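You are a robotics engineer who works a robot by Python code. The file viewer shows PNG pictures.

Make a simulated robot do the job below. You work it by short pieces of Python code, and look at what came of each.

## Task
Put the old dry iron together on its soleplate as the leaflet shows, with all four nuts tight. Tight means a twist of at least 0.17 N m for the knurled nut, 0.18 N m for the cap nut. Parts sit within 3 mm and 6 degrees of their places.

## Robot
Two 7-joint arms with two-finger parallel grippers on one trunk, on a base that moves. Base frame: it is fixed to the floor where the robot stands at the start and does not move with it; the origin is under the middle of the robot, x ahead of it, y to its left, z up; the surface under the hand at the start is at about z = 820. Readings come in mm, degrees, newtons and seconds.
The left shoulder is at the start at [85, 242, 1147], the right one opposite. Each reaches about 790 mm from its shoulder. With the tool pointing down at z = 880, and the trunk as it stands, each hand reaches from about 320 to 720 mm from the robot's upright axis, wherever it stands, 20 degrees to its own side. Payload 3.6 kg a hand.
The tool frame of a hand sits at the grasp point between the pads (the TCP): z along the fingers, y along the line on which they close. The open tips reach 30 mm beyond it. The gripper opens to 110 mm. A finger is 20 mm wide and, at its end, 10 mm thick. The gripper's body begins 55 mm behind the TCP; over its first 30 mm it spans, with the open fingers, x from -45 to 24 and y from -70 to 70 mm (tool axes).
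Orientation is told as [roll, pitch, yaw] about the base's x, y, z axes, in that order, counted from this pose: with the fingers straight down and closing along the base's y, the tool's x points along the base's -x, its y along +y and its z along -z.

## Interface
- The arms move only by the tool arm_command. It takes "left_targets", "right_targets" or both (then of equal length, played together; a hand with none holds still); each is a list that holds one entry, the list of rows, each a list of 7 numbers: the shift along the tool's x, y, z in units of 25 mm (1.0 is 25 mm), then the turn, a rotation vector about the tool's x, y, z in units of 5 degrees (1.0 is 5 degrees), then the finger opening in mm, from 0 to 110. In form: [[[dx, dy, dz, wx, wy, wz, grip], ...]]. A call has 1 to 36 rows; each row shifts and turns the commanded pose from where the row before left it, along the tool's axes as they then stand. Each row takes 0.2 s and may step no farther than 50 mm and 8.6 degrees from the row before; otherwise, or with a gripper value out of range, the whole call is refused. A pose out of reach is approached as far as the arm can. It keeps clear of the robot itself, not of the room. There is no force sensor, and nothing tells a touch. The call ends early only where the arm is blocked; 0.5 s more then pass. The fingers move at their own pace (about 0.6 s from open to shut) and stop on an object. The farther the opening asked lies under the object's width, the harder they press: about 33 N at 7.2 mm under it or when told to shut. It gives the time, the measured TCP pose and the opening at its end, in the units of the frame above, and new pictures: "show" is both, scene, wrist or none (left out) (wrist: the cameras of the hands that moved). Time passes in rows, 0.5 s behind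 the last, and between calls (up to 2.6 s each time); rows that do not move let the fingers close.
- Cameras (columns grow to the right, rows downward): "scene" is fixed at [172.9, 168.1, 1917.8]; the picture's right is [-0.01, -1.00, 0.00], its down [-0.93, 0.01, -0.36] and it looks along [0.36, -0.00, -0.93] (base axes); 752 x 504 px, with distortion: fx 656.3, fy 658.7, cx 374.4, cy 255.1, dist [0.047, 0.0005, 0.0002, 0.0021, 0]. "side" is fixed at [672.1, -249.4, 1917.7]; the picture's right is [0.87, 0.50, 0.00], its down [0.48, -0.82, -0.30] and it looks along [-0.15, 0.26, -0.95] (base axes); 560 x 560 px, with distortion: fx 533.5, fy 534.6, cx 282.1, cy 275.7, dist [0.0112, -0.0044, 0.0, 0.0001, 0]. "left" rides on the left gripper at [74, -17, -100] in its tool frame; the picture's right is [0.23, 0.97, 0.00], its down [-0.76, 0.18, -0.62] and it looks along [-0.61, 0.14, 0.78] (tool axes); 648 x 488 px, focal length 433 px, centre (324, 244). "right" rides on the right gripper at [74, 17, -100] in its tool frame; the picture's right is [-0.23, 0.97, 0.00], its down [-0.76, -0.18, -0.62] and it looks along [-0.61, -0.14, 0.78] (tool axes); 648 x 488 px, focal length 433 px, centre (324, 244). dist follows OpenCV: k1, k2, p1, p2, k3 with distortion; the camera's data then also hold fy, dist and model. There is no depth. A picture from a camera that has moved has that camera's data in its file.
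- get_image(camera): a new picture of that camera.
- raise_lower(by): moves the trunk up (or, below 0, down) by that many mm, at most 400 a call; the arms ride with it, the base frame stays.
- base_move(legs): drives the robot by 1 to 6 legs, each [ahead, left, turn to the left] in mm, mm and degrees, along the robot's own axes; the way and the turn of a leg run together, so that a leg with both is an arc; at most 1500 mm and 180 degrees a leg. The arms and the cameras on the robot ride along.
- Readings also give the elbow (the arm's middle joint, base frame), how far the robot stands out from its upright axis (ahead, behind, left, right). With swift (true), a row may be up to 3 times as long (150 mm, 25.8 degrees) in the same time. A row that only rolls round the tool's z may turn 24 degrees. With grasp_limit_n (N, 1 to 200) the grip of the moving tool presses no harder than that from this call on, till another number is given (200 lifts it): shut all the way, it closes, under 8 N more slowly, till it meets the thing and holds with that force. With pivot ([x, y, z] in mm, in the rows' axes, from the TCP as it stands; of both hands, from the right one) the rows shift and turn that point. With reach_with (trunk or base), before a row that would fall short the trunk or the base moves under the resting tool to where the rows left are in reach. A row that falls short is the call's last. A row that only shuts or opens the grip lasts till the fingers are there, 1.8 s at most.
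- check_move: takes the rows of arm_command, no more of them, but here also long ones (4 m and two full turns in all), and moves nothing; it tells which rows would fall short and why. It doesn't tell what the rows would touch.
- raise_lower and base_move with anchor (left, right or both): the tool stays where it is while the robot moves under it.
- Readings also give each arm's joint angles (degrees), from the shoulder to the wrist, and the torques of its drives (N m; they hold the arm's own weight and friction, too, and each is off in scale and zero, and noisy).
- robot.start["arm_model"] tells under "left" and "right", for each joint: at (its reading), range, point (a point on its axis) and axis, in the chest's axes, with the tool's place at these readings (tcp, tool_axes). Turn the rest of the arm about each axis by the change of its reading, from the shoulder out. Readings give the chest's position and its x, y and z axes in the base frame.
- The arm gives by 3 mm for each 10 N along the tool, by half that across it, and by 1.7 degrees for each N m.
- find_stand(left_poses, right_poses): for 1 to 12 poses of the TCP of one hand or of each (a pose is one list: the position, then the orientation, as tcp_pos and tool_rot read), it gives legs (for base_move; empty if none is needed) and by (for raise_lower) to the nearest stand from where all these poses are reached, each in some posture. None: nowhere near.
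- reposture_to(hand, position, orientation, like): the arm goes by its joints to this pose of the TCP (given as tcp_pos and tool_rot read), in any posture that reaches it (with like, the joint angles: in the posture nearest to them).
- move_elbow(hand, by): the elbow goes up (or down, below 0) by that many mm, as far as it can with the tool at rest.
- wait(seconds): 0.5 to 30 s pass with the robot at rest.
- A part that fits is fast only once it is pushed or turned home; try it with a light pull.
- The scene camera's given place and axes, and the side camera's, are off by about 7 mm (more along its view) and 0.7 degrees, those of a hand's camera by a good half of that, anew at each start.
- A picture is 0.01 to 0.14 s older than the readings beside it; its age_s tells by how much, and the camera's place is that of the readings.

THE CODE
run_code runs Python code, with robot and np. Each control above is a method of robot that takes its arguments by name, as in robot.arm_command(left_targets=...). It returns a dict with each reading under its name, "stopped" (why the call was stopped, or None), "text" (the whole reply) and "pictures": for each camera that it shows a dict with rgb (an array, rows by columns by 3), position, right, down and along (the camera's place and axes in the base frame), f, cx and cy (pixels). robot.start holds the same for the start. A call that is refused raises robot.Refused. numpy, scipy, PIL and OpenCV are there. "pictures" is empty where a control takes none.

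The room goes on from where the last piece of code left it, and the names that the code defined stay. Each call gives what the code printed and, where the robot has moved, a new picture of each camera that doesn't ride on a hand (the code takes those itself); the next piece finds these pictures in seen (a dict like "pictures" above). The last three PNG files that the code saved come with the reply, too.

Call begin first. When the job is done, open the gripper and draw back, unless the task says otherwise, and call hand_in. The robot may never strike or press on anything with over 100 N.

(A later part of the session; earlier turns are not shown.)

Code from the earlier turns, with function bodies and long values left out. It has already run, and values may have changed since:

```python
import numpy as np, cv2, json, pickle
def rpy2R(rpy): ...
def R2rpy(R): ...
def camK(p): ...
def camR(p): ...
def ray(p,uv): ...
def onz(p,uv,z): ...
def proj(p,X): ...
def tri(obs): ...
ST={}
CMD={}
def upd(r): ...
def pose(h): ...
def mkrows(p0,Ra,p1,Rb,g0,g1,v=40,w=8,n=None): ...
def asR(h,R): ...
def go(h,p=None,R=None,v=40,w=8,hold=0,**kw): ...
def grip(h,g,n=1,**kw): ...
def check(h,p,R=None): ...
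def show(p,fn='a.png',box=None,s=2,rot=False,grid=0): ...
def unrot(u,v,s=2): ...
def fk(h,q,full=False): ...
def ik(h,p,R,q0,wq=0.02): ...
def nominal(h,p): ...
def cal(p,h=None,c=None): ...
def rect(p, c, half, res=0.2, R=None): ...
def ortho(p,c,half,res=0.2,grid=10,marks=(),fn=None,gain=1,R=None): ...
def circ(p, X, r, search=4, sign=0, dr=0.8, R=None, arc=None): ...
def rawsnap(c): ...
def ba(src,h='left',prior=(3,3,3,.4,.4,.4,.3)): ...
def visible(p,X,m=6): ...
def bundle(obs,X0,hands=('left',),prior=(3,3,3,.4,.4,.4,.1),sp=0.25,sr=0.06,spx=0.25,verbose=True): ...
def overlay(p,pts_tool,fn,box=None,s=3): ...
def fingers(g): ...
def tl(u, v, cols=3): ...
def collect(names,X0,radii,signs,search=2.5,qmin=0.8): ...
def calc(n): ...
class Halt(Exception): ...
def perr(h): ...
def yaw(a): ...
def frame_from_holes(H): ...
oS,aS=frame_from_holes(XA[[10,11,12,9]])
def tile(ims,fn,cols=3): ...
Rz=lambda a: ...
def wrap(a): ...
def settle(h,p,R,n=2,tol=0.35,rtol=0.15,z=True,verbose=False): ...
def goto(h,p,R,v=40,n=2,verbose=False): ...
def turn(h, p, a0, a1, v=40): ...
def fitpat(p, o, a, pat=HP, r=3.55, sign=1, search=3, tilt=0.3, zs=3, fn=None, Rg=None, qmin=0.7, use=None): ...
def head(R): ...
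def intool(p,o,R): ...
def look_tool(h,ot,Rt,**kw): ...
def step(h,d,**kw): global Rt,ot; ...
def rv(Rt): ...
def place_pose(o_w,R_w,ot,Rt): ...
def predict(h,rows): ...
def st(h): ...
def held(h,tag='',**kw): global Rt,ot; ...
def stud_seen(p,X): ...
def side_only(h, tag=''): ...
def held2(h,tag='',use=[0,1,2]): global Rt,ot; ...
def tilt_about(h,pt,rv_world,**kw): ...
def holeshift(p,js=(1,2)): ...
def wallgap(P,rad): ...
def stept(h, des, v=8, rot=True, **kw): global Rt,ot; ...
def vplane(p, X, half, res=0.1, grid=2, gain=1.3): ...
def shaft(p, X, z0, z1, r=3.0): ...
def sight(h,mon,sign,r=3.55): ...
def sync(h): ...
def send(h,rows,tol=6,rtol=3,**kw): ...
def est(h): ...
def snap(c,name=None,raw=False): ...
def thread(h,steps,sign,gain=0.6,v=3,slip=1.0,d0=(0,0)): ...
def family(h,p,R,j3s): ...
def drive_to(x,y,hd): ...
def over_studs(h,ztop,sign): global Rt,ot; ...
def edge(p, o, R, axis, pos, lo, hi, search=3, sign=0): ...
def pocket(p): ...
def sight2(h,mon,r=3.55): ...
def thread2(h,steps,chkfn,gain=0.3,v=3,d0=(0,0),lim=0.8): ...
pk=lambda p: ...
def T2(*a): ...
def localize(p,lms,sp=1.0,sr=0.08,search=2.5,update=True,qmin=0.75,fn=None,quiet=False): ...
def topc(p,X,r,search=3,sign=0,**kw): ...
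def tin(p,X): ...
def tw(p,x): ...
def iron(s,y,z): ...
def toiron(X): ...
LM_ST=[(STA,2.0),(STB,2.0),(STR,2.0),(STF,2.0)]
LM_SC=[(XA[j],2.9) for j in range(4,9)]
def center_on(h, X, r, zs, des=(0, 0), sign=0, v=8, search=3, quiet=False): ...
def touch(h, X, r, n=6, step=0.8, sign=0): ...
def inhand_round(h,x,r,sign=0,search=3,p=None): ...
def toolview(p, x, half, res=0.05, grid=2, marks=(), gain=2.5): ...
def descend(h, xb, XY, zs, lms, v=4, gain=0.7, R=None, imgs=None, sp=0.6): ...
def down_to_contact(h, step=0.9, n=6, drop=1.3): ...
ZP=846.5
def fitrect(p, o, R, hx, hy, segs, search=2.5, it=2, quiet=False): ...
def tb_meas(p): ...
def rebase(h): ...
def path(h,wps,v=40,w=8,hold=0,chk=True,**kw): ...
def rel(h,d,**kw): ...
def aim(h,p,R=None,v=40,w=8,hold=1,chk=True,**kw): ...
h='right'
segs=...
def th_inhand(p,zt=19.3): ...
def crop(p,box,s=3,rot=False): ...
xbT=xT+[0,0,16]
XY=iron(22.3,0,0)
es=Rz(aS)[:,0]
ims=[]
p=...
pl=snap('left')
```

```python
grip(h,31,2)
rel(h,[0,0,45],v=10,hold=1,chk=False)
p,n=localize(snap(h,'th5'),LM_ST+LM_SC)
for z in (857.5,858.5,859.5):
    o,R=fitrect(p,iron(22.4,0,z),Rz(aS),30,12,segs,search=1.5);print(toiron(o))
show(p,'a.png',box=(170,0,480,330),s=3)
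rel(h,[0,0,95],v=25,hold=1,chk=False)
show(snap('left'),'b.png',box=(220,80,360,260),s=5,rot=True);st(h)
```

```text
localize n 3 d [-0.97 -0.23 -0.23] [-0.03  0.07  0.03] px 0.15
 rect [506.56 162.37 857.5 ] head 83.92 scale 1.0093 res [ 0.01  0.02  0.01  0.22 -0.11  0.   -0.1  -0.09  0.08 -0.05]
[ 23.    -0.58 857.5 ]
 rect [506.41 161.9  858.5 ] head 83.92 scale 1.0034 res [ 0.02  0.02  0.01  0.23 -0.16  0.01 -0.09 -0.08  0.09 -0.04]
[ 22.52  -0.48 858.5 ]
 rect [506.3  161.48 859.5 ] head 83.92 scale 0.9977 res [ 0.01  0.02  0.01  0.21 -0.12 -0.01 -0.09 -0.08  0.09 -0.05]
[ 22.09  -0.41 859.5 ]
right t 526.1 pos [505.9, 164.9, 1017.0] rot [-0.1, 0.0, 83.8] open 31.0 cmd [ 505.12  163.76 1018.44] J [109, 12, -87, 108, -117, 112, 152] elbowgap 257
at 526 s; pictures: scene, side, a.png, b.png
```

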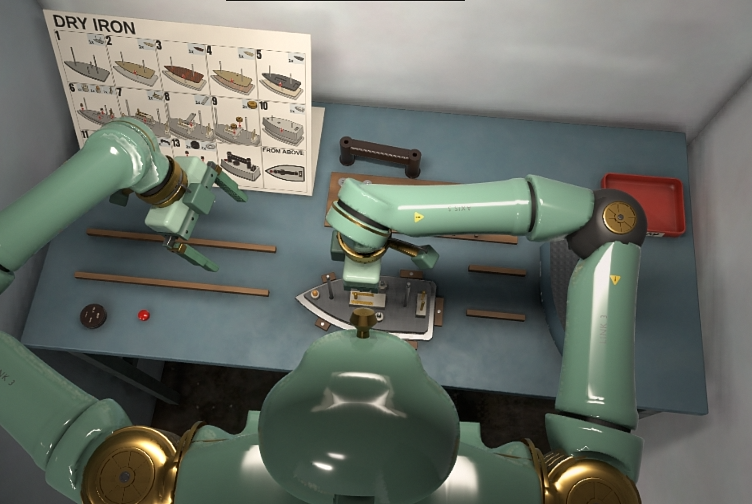

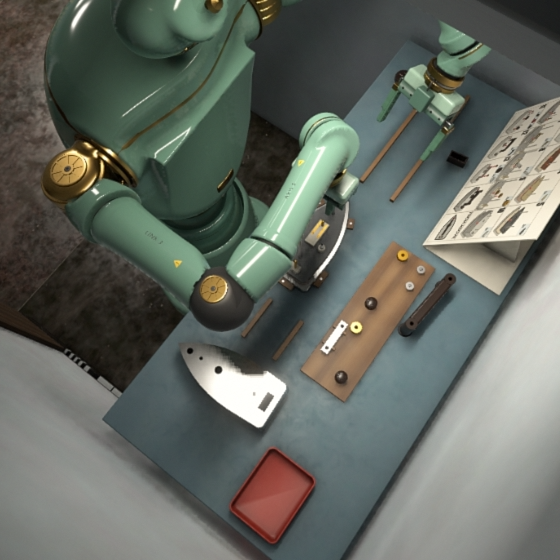

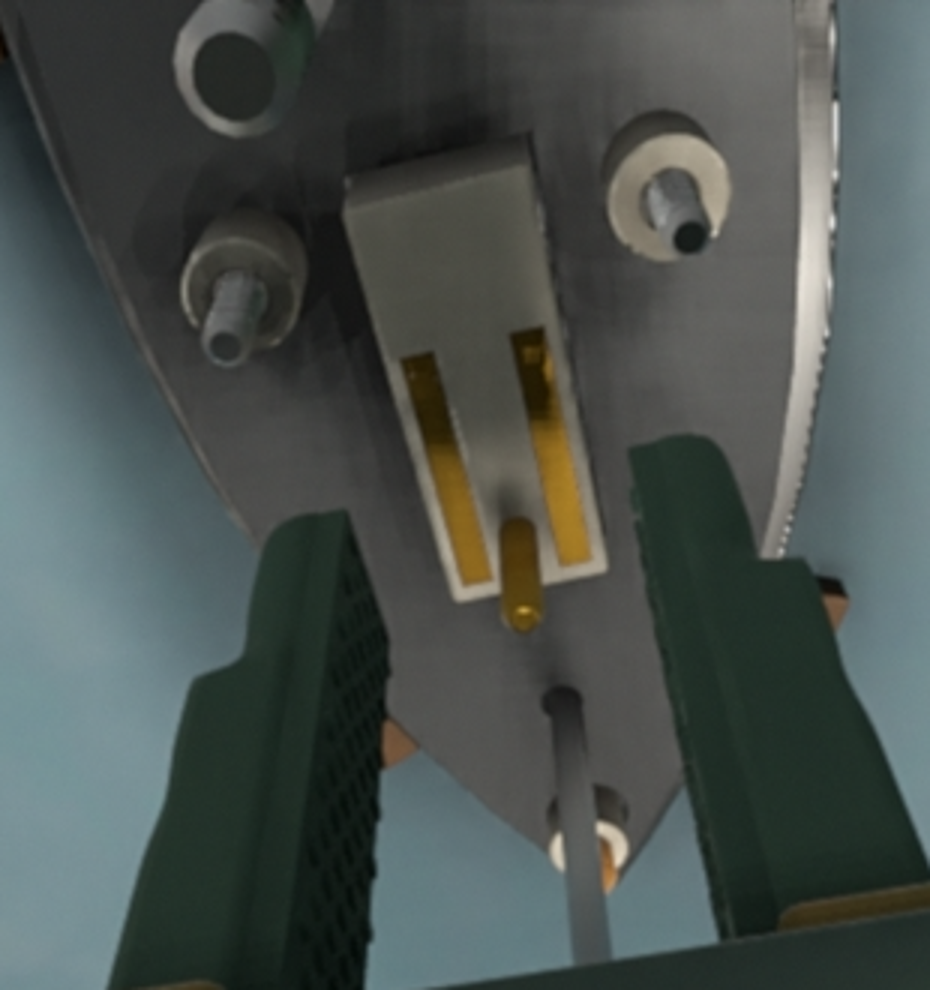

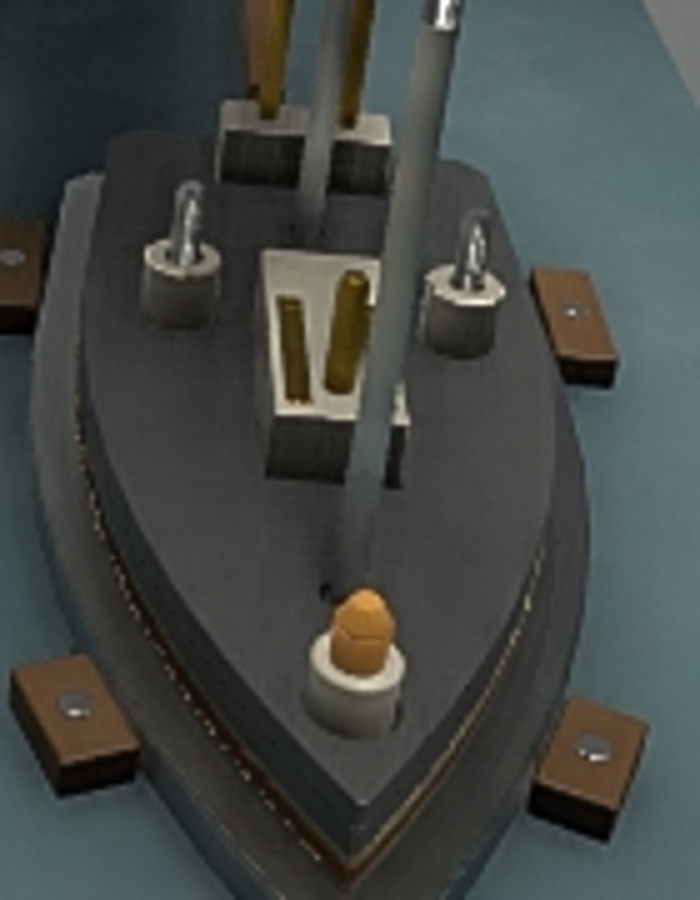

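```python
print(check(h,[646.5,-16.3,865],yaw(173.5)))
aim(h,[620,20,1018],yaw(130),v=40)
grip(h,88)
aim(h,[646.5,-16.3,915],yaw(173.5),v=35)
p=snap(h,'sp0');show(p,'a.png',s=2)
PS=np.array([[-28.,0,0],[28,0,0]])
for X in ([649.7,11.7,840.4],[643.3,-44.2,840.4]): print(topc(p,X,3.6,search=3))
ortho(p,[646.5,-16.3,840.4],55,res=0.12,fn='b.png')
st(h)
```

```text
every row is in reach
(array([650.36,  12.61, 840.4 ]), np.float64(3.77), np.float64(1.0))
(array([644.17, -43.26, 840.4 ]), np.float64(3.79), np.float64(1.0))
right t 530.2 pos [647.8, -15.9, 913.1] rot [-0.1, 0.3, 173.7] open 88.0 cmd [646.41 -16.3  914.01] J [106, 32, -106, 90, -112, 91, 33] elbowgap 150
at 530 s; pictures: scene, side, a.png, b.png
```

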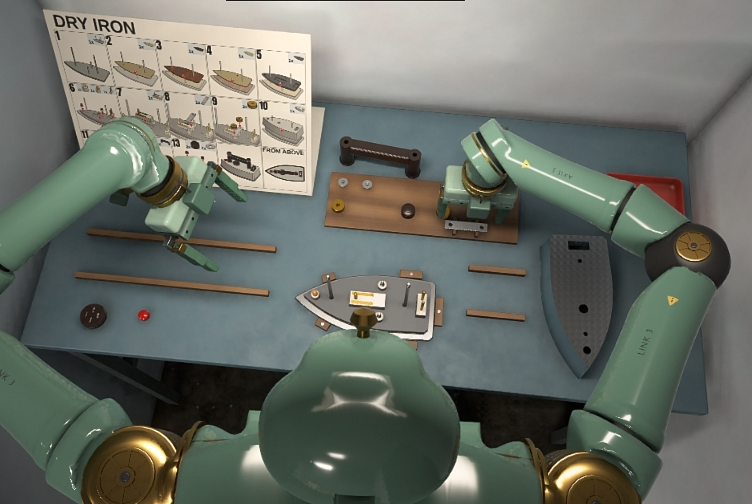

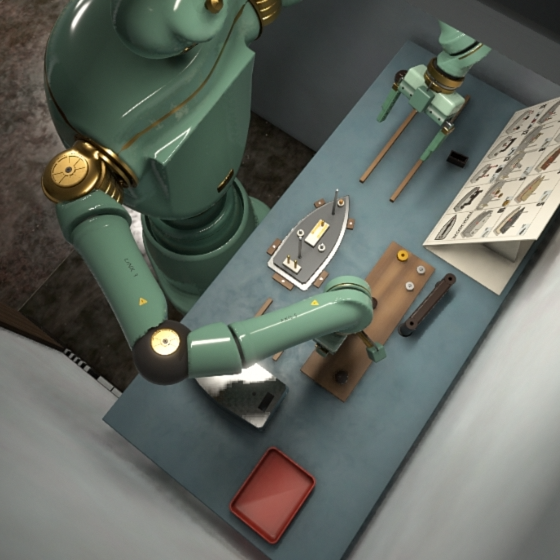

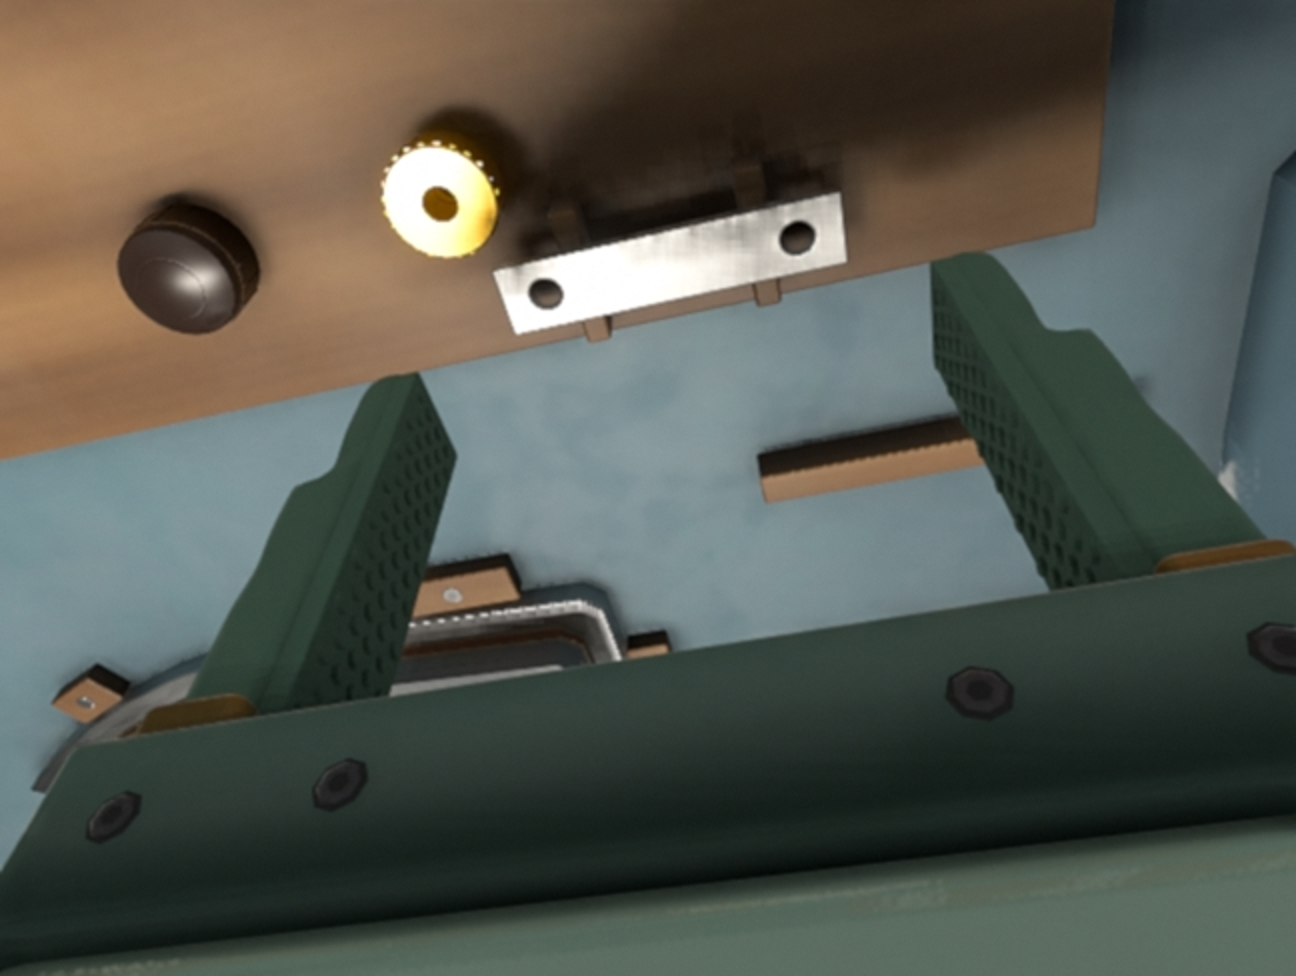

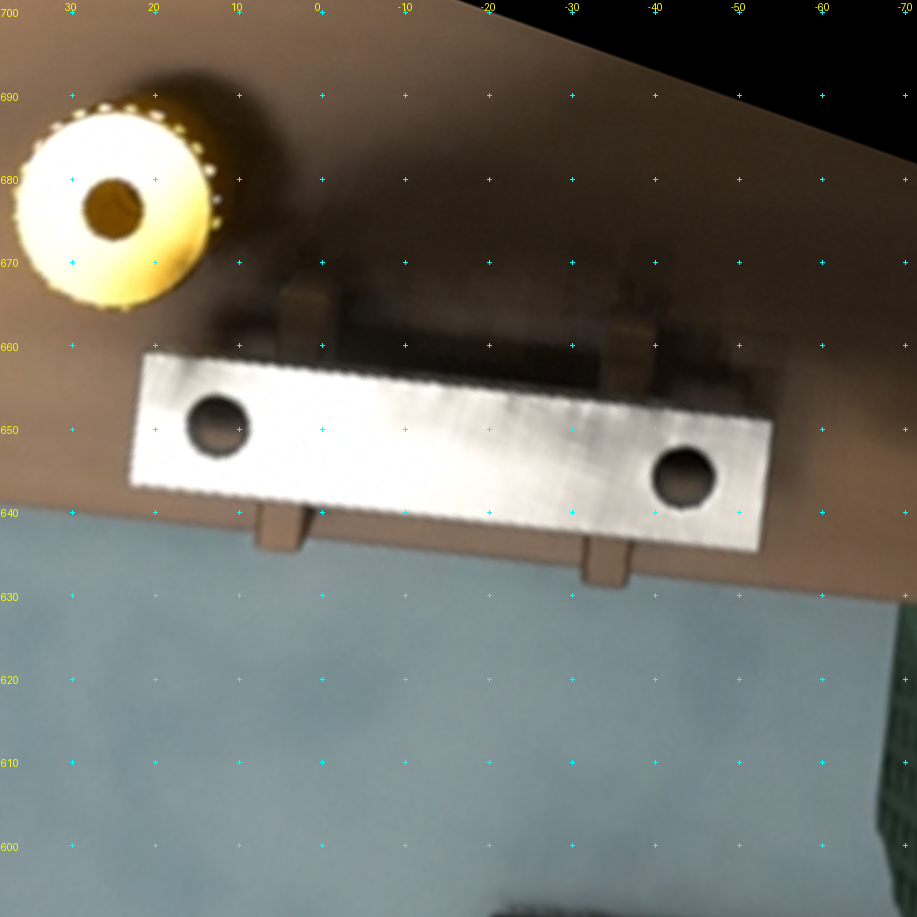

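```python
def two(p,XA,XB,r=3.7,search=2.5,sign=0):
    a=topc(p,XA,r,search=search,sign=sign);b=topc(p,XB,r,search=search,sign=sign)
    c=(a[0]+b[0])/2;d=a[0]-b[0]
    print(' two',c,'head %.2f'%np.degrees(np.arctan2(d[1],d[0])),'len %.2f'%np.linalg.norm(d),'q',a[2],b[2],'in tool',tin(p,a[0]),tin(p,b[0]))
    return a[0],b[0]
A_,B_=np.array([650.36,12.61,840.4]),np.array([644.17,-43.26,840.4])
for z in (885,872,863):
    c=(A_+B_)/2+np.array([-0.5,0,0]);d=A_-B_;a=np.degrees(np.arctan2(d[1],d[0]))
    aim(h,[c[0],c[1],z],yaw(a+90),v=10,chk=False)
    p=snap(h);A_,B_=two(p,A_,B_)
show(p,'a.png',s=2);st(h)
```

```text
two [647.46 -15.13 840.4 ] head 83.74 len 55.87 q 0.85 0.92 in tool [  1.11 -28.59  45.14] [ 1.21 27.28 45.09]
 two [646.26 -15.47 840.4 ] head 83.74 len 56.15 q 0.83 0.83 in tool [ -0.42 -27.58  31.77] [-0.35 28.57 31.77]
 two [646.42 -15.01 840.4 ] head 83.56 len 56.54 q 0.85 0.83 in tool [  0.73 -28.94  22.54] [ 0.58 27.6  22.54]
right t 532.5 pos [645.5, -15.9, 862.8] rot [0.0, 0.1, 173.7] open 88.0 cmd [645.17 -15.56 863.04] J [100, 31, -107, 88, -115, 86, 35] elbowgap 154
at 532 s; pictures: scene, side, a.png
```

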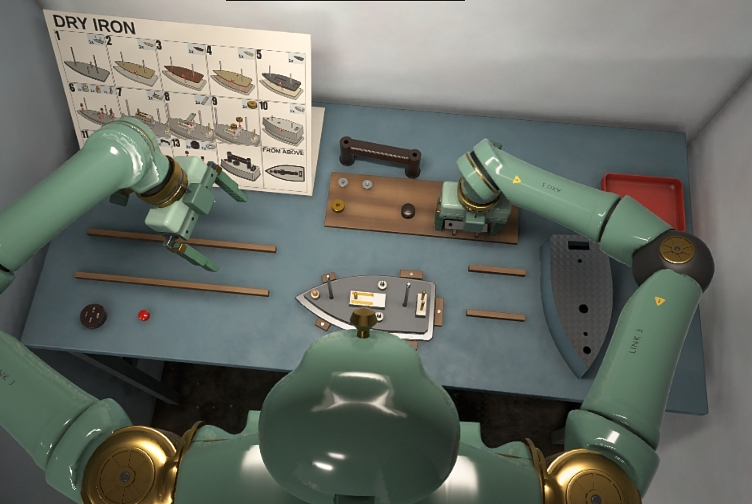

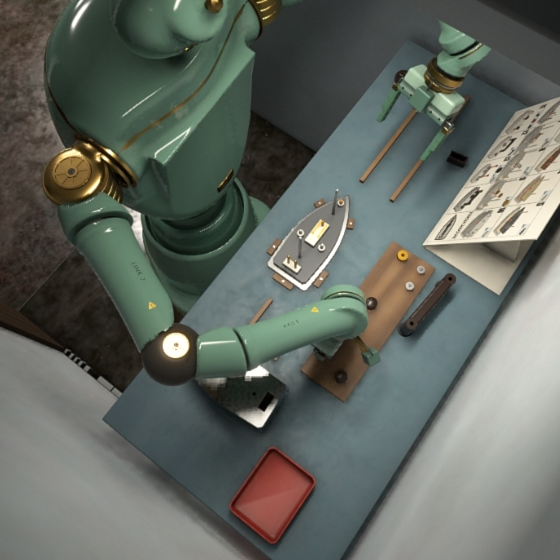

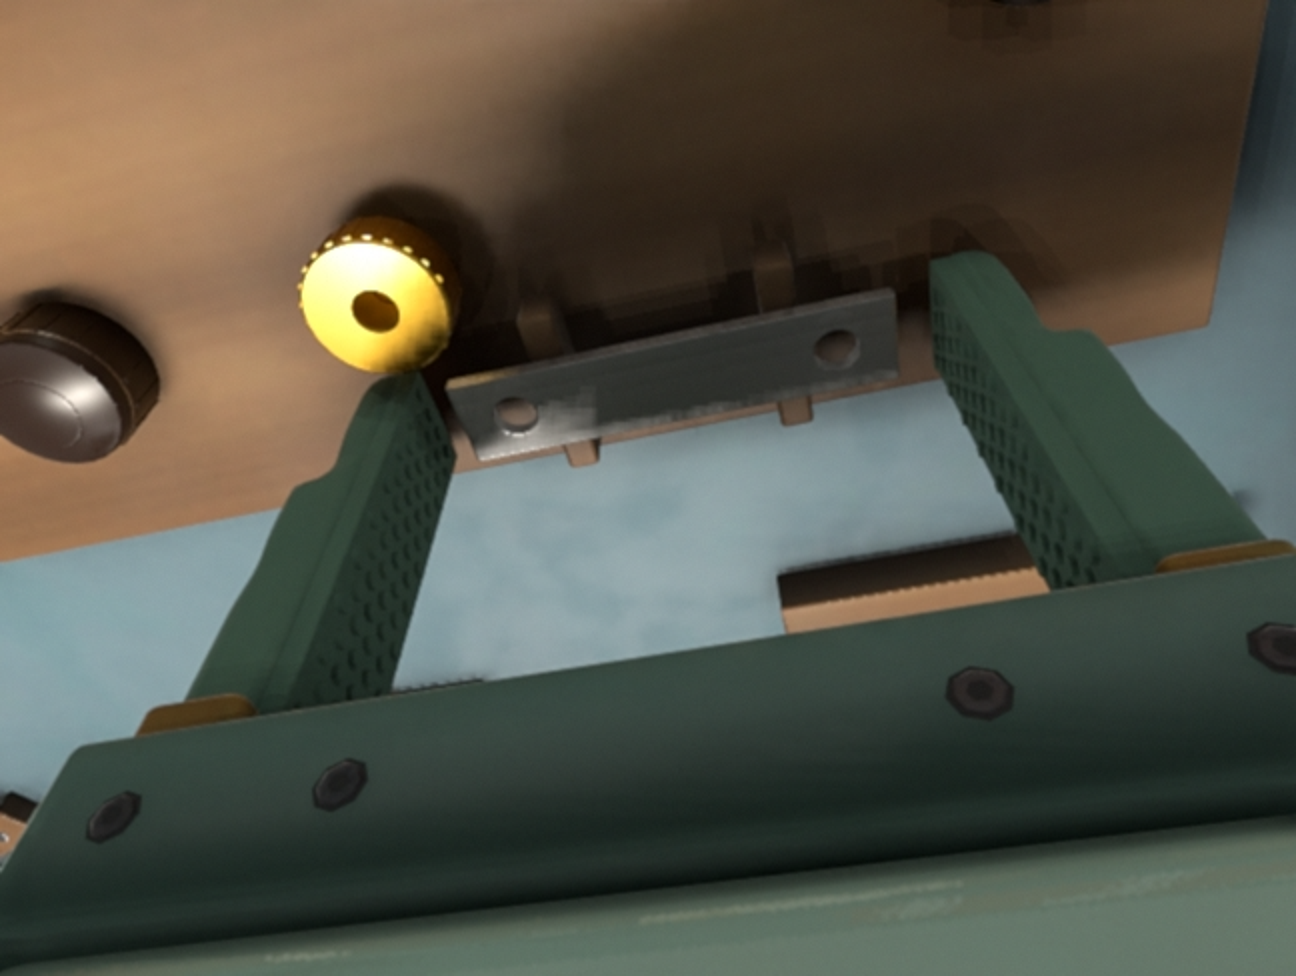

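```python
grip(h,0,2,grasp_limit_n=12)
p0=snap(h,'sp1');st(h)
rel(h,[0,0,14],v=5,hold=1,chk=False)
p1=snap(h,'sp2');st(h)
def strap_in(p,zt=22):
    t,M=p['tcp'];segS=[(0,1,-34,-20),(0,1,-10,10),(0,1,20,34),(0,-1,-34,-20),(0,-1,-10,10),(0,-1,20,34)]
    r=[inhand_round(h,[0.6,y,zt],3.7,p=p,search=2) for y in (-28,28)];print(r)
    return r
for zt in (21.5,22.5): strap_in(p0,zt);strap_in(p1,zt)
tile([crop(p0,(190,100,500,270),4),crop(p1,(190,100,500,270),4)],'a.png',1)
```

```text
right t 533.8 pos [645.5, -15.6, 863.3] rot [0.0, 0.1, 173.7] open 76.0 cmd [645.17 -15.56 863.04] J [100, 31, -107, 88, -115, 86, 35] elbowgap 154
right t 534.8 pos [645.6, -16.1, 876.8] rot [0.0, 0.0, 173.7] open 76.0 cmd [645.17 -15.56 877.04] J [102, 31, -107, 89, -114, 88, 35] elbowgap 153
[(array([  1.2 , -27.94,  21.5 ]), np.float64(3.84), np.float64(0.75)), (array([ 1.22, 27.91, 21.5 ]), np.float64(3.83), np.float64(0.79))]
[(array([  1.33, -27.84,  21.5 ]), np.float64(3.82), np.float64(0.6)), (array([ 1.29, 27.96, 21.5 ]), np.float64(3.8), np.float64(0.67))]
[(array([  0.59, -28.27,  22.5 ]), np.float64(3.87), np.float64(0.75)), (array([ 0.61, 28.02, 22.5 ]), np.float64(3.86), np.float64(0.79))]
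[(array([  0.71, -28.18,  22.5 ]), np.float64(3.84), np.float64(0.6)), (array([ 0.68, 28.08, 22.5 ]), np.float64(3.82), np.float64(0.67))]
at 535 s; pictures: scene, side, a.png
```

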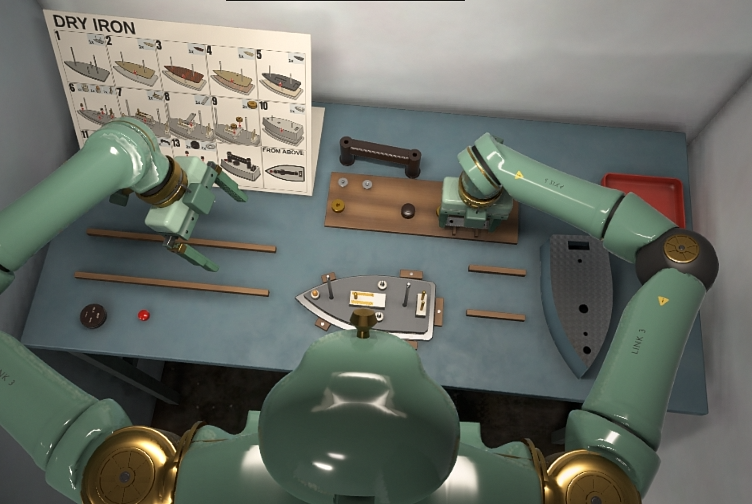

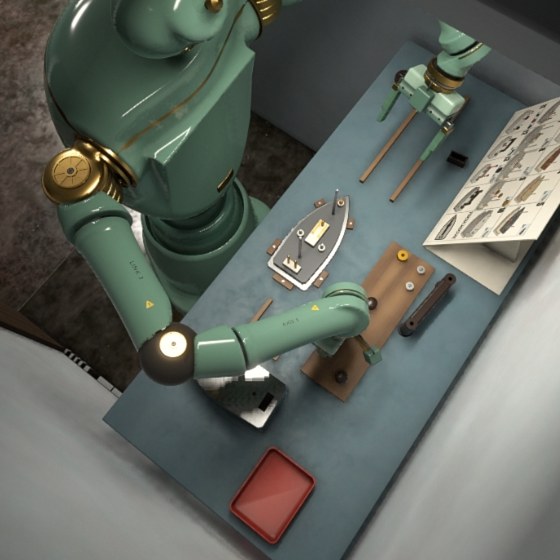

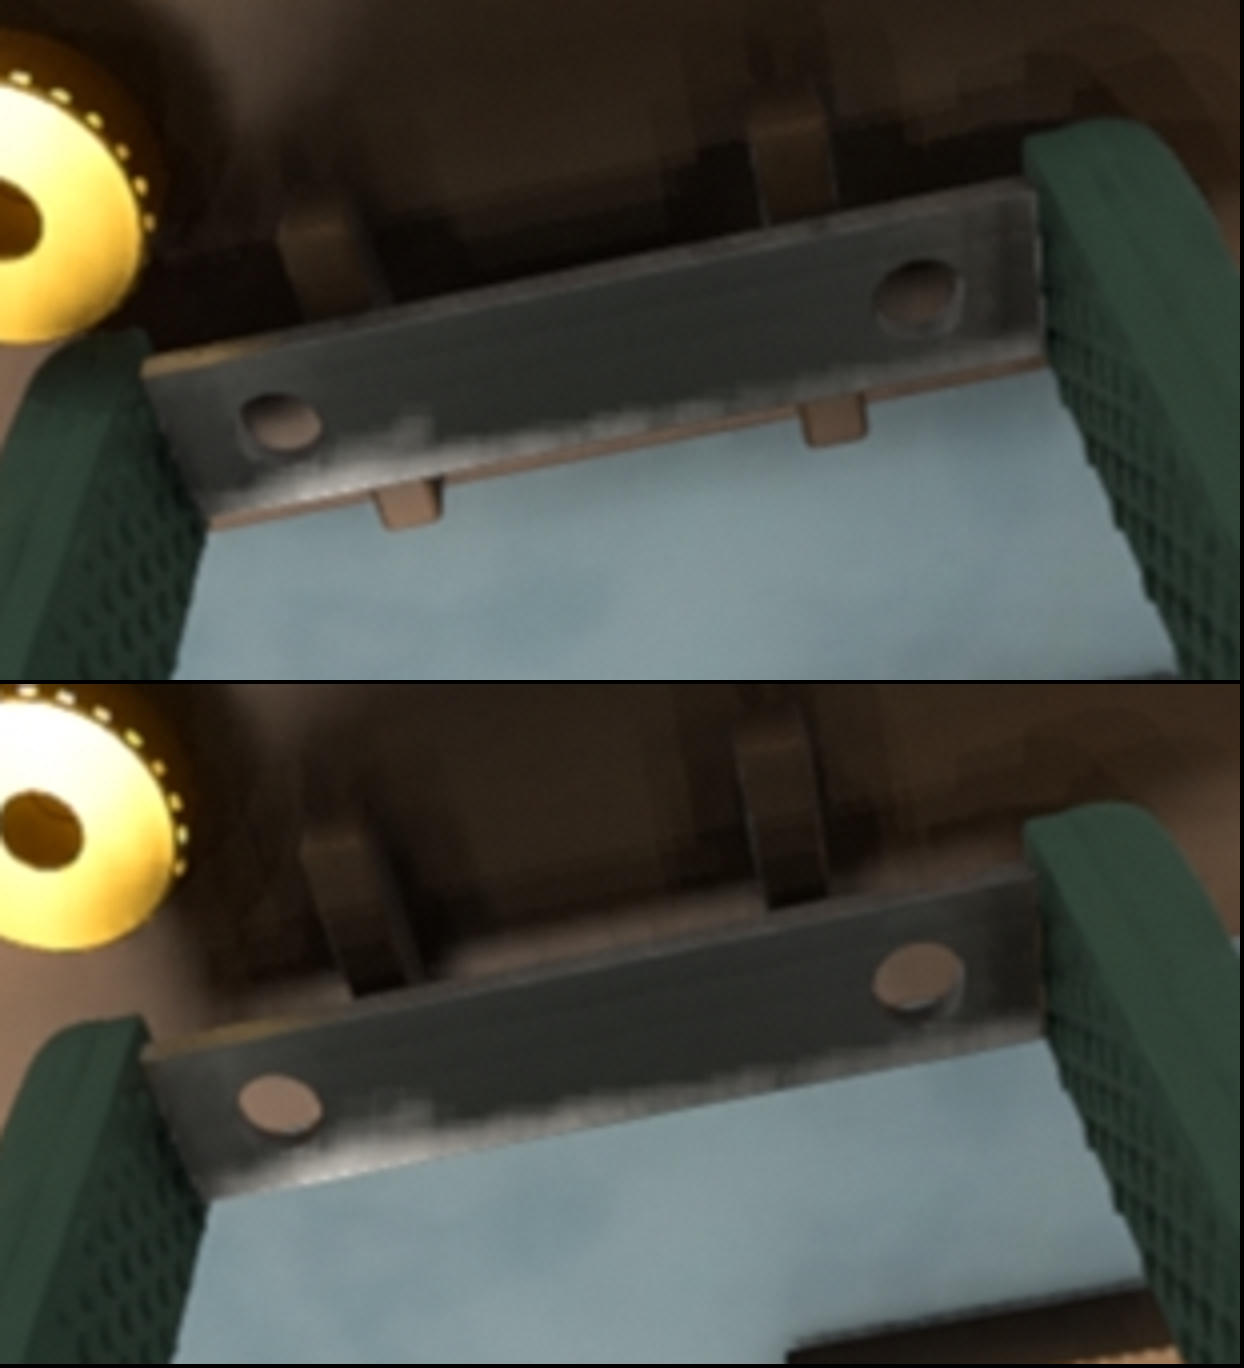

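```python
xS=np.array([0.95,0,22.]);xbS=xS+[0,0,2.4]
aim(h,[646,-16,1015],yaw(173.7),v=30)
aim(h,[560,90,1015],yaw(125),v=35)
aim(h,iron(1,0,1015),yaw(aS),v=30)
aim(h,iron(1,0,950),yaw(aS),v=15)
p,n=localize(snap(h),LM_ST+LM_SC,fn='b.png')
p=descend(h,xbS,iron(0,0,0),[900,884,878],LM_ST[:2]+LM_SC,v=8,gain=0.6)
strap_in(p,22)
show(p,'a.png',box=(170,60,520,300),s=4)
show(snap('left'),'c.png',box=(220,80,360,260),s=5,rot=True);st(h)
```

```text
localize n 6 d [-0.41 -0.05 -0.39] [0.01 0.09 0.02] px 0.43
 z 900.6 (asked 900.0) n4 xy off [-0.1   1.64] tq [12.77, 0.65, 6.36, 0.16]
 z 884.3 (asked 884.0) n3 xy off [ 0.78 -0.11] tq [12.04, -0.24, 5.75, 1.04]
 z 878.4 (asked 878.0) n2 xy off [0.17 0.03] tq [11.87, 0.27, 5.92, 0.89]
[(array([  1.13, -28.  ,  22.  ]), np.float64(3.63), np.float64(0.83)), (array([ 1.23, 28.04, 22.  ]), np.float64(3.89), np.float64(0.79))]
right t 544.7 pos [504.0, 140.4, 903.3] rot [0.1, -0.2, 84.0] open 76.0 cmd [503.36 141.02 902.61] J [97, 16, -97, 112, -127, 101, 157] elbowgap 233
at 545 s; pictures: scene, side, b.png, a.png, c.png
```

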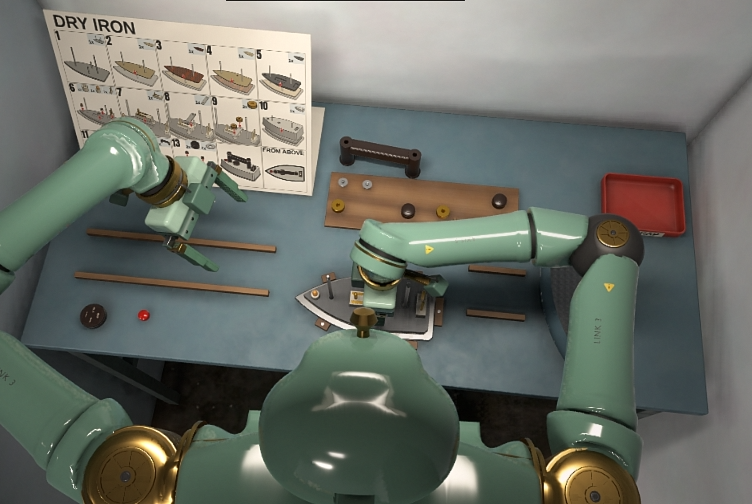

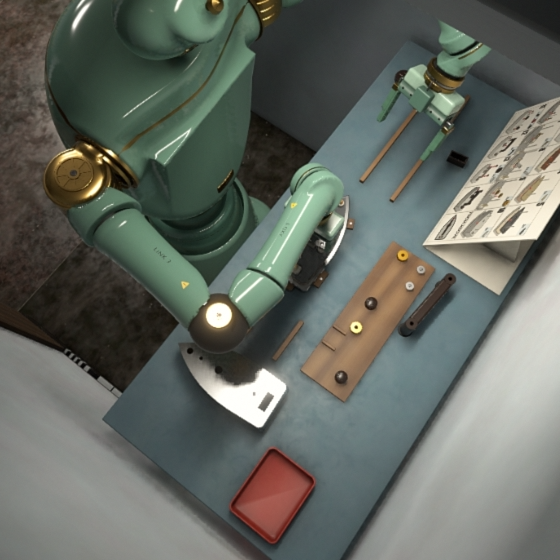

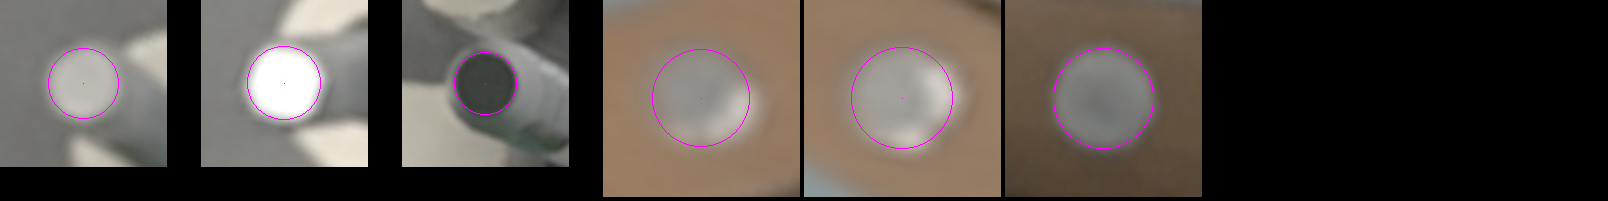

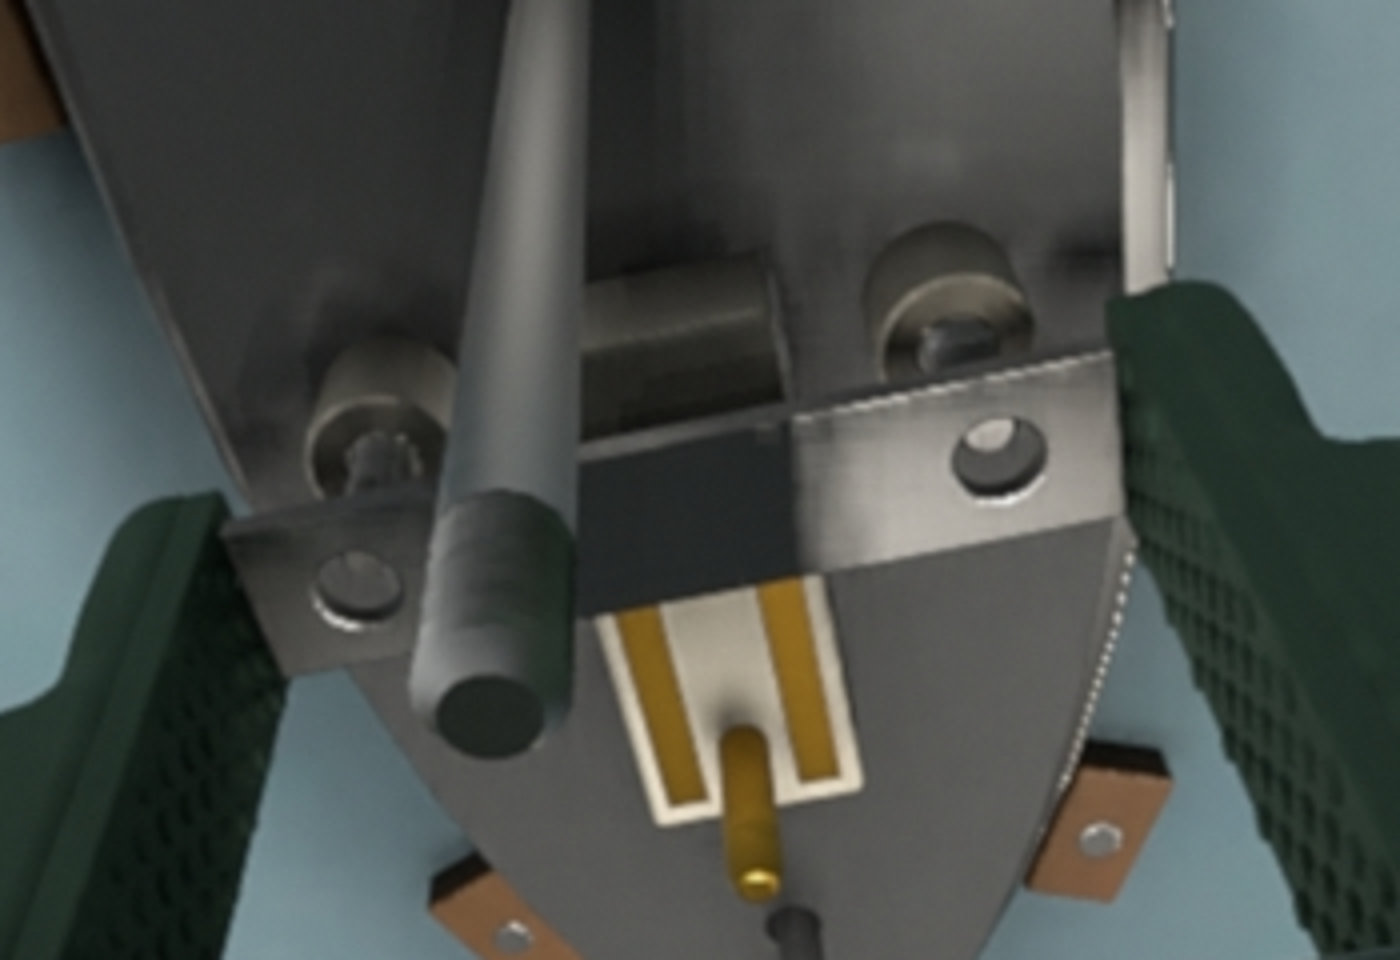

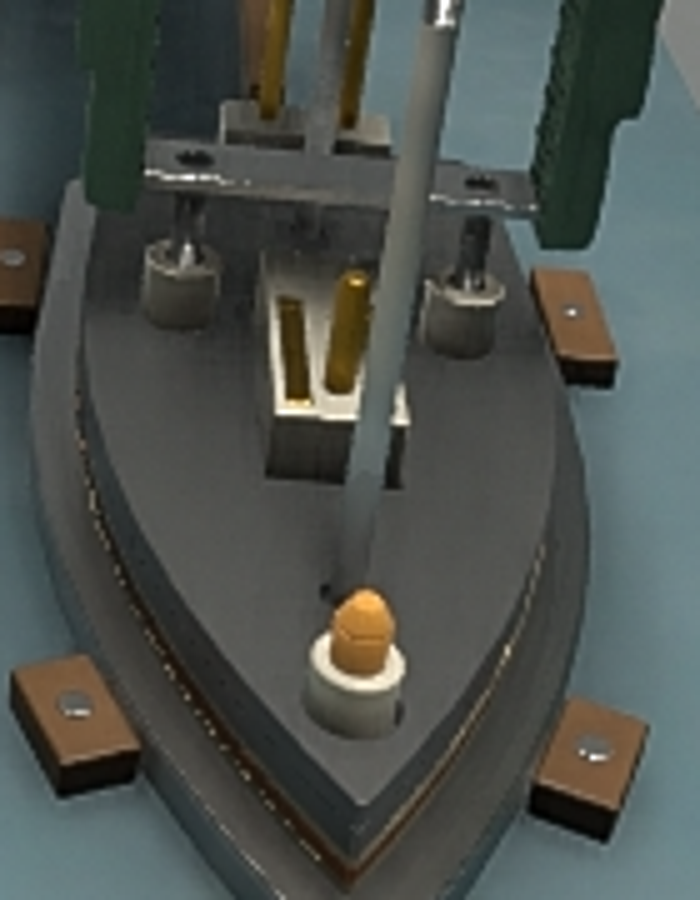

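```python
xbS=np.array([1.15,0,24.4]);ims=[]
p=descend(h,xbS,iron(0,0,0),[875.5,873,869,864,860.5],LM_ST[:2]+LM_SC,v=5,gain=0.5,imgs=ims)
strap_in(p,22)
tile([crop(q,(210,110,480,250),3) for q in ims],'a.png',2)
show(snap('left'),'c.png',box=(220,80,360,260),s=5,rot=True);st(h)
```

```text
z 875.6 (asked 875.5) n4 xy off [-0.5 -0. ] tq [12.54, 0.01, 5.93, 0.42]
 z 873.2 (asked 873.0) n3 xy off [-0.01  0.12] tq [12.29, -0.31, 5.89, 0.89]
 z 868.5 (asked 869.0) n3 xy off [0.45 0.31] tq [12.69, 0.45, 6.24, 0.64]
 z 864.0 (asked 864.0) n3 xy off [-0.2  -0.58] tq [12.62, -0.02, 6.15, 1.06]
 z 860.3 (asked 860.5) n3 xy off [0.13 0.47] tq [11.82, -0.29, 5.83, 1.15]
[(array([  0.82, -28.15,  22.  ]), np.float64(3.93), np.float64(0.29)), (array([ 1.11, 28.1 , 22.  ]), np.float64(3.95), np.float64(0.69))]
right t 547.1 pos [504.2, 140.7, 885.1] rot [0.2, -0.2, 84.0] open 76.0 cmd [503.43 141.2  885.01] J [95, 16, -98, 111, -129, 100, 158] elbowgap 235
at 547 s; pictures: scene, side, a.png, c.png
```

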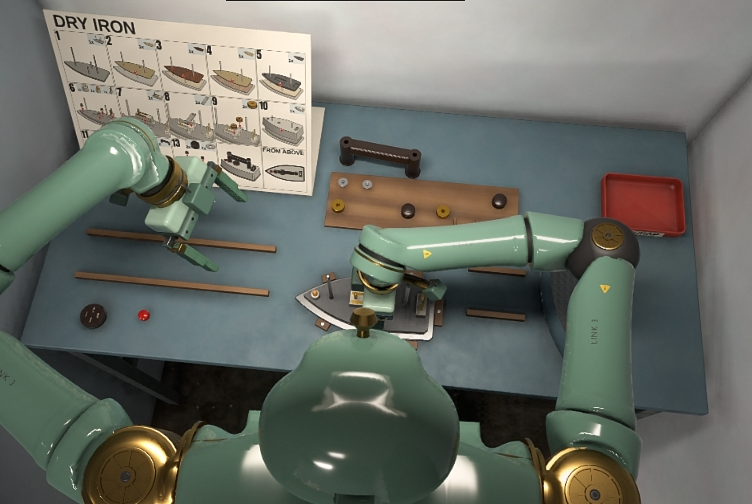

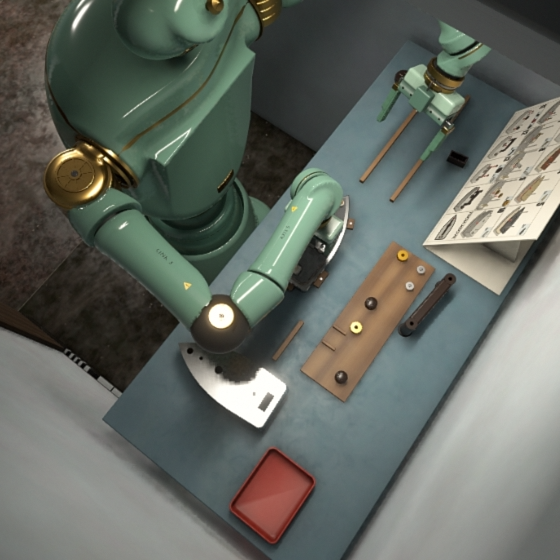

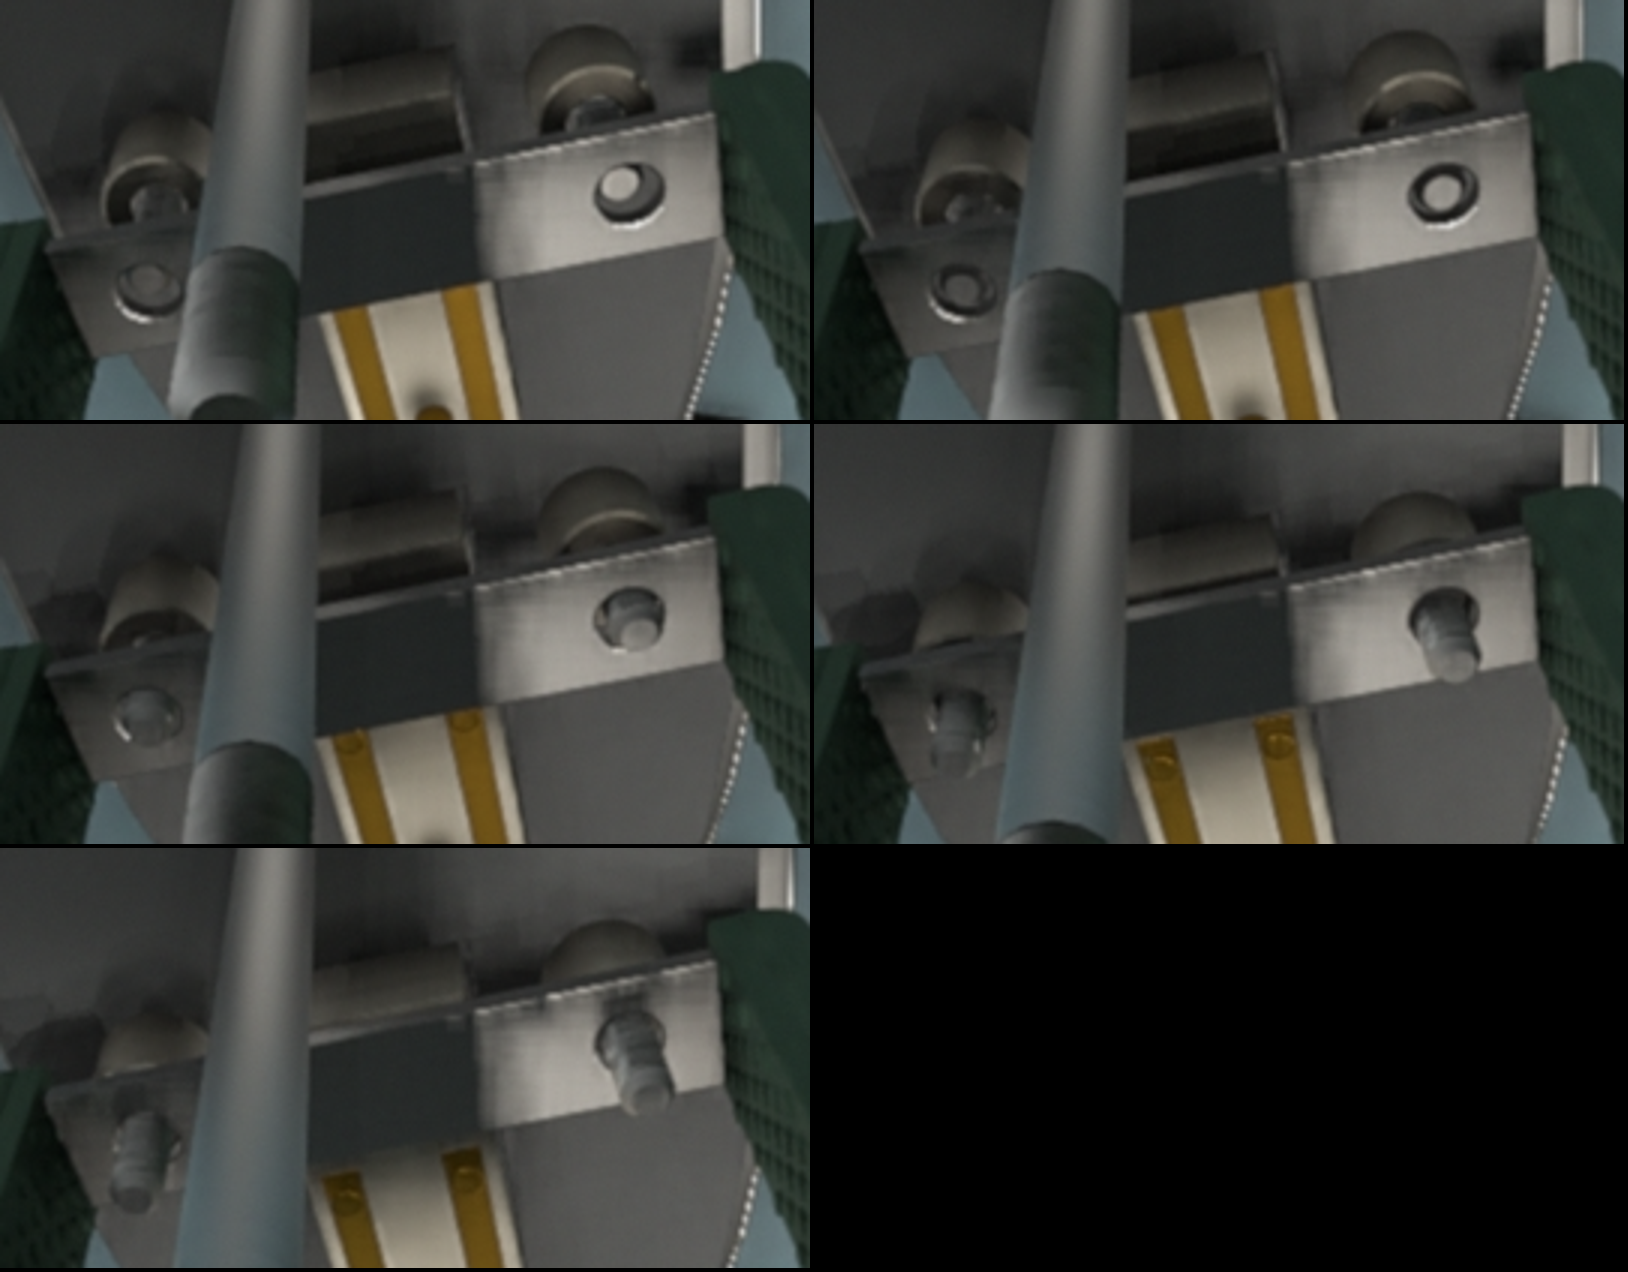

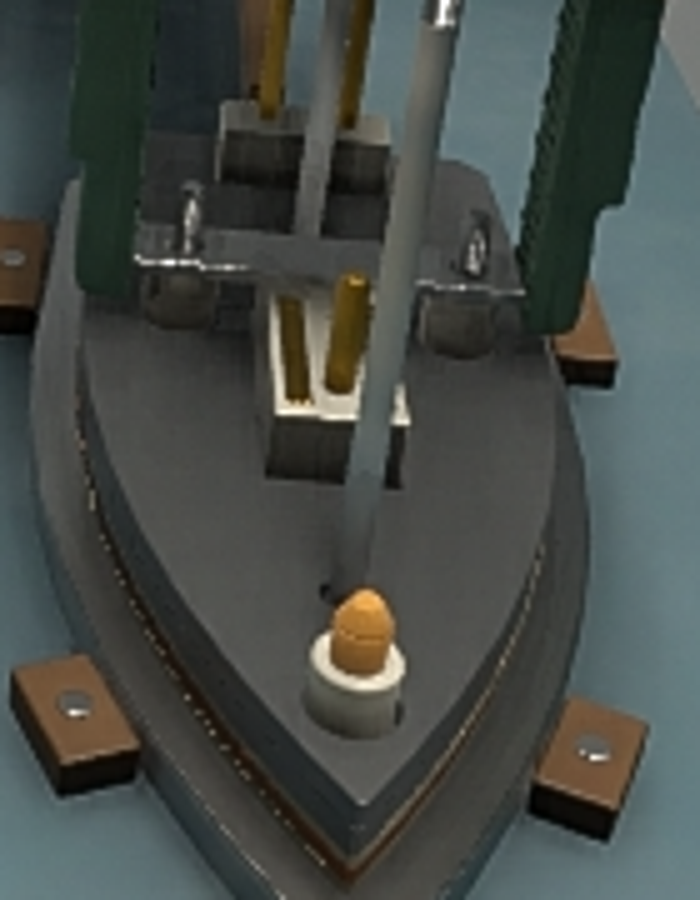

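```python
for k in range(2):
    go(h,CMD[h][0]+[0,0,-1.2],v=3,hold=1,chk=False)
    p,n=localize(snap(h),LM_ST[:2]+LM_SC,sp=0.6,quiet=True,search=2)
    print(k,'cmd %.1f'%CMD[h][0][2],'read %.1f'%pose(h)[0][2],n,toiron(tw(p,xbS)),'tq',ST[h+'_joint torques'][:4])
grip(h,86,2)
rel(h,[0,0,55],v=12,hold=1,chk=False)
p,n=localize(snap(h,'sp5'),LM_ST+LM_SC)
show(p,'a.png',box=(170,30,520,300),s=4)
segS=[(1,1,-6,6),(1,-1,-6,6),(0,1,15,24),(0,1,-24,-15),(0,-1,15,24),(0,-1,-36,-30),(0,1,30,36),(0,1,-36,-30)]
for z in (860,861,862):
    o,R=fitrect(p,iron(0,0,z),Rz(aS),8,38,segS,search=1.5);print(toiron(o))
rel(h,[0,0,78],v=25,hold=1,chk=False)
show(snap('left'),'b.png',box=(220,80,360,260),s=5,rot=True);st(h)
```

```text
0 cmd 883.8 read 885.0 3 [  0.67   0.09 859.91] tq [12.41, -0.17, 5.44, 1.44]
1 cmd 882.6 read 884.9 3 [  0.32  -0.12 859.89] tq [9.82, -0.26, 4.25, 1.48]
 localize n 5 d [-0.29 -0.58 -0.66] [ 0.07 -0.03 -0.05] px 0.33
 rect [503.77 140.91 860.  ] head 83.92 scale 1.0082 res [ 0.04 -0.04  0.02 -0.05  0.    0.16 -0.01 -0.12]
[  1.37  -0.12 860.  ]
 rect [503.65 140.48 861.  ] head 83.93 scale 1.0024 res [ 0.03 -0.03  0.03 -0.06  0.02  0.14 -0.03 -0.1 ]
[  0.93  -0.05 861.  ]
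 rect [503.53 140.07 862.  ] head 83.95 scale 0.9965 res [ 0.03 -0.03  0.03 -0.09  0.02  0.15 -0.02 -0.09]
[  0.5    0.03 862.  ]
right t 551.8 pos [502.8, 140.1, 1016.5] rot [-0.1, -0.1, 84.1] open 85.9 cmd [ 503.43  141.2  1015.61] J [109, 16, -88, 112, -117, 111, 152] elbowgap 229
at 552 s; pictures: scene, side, a.png, b.png
```

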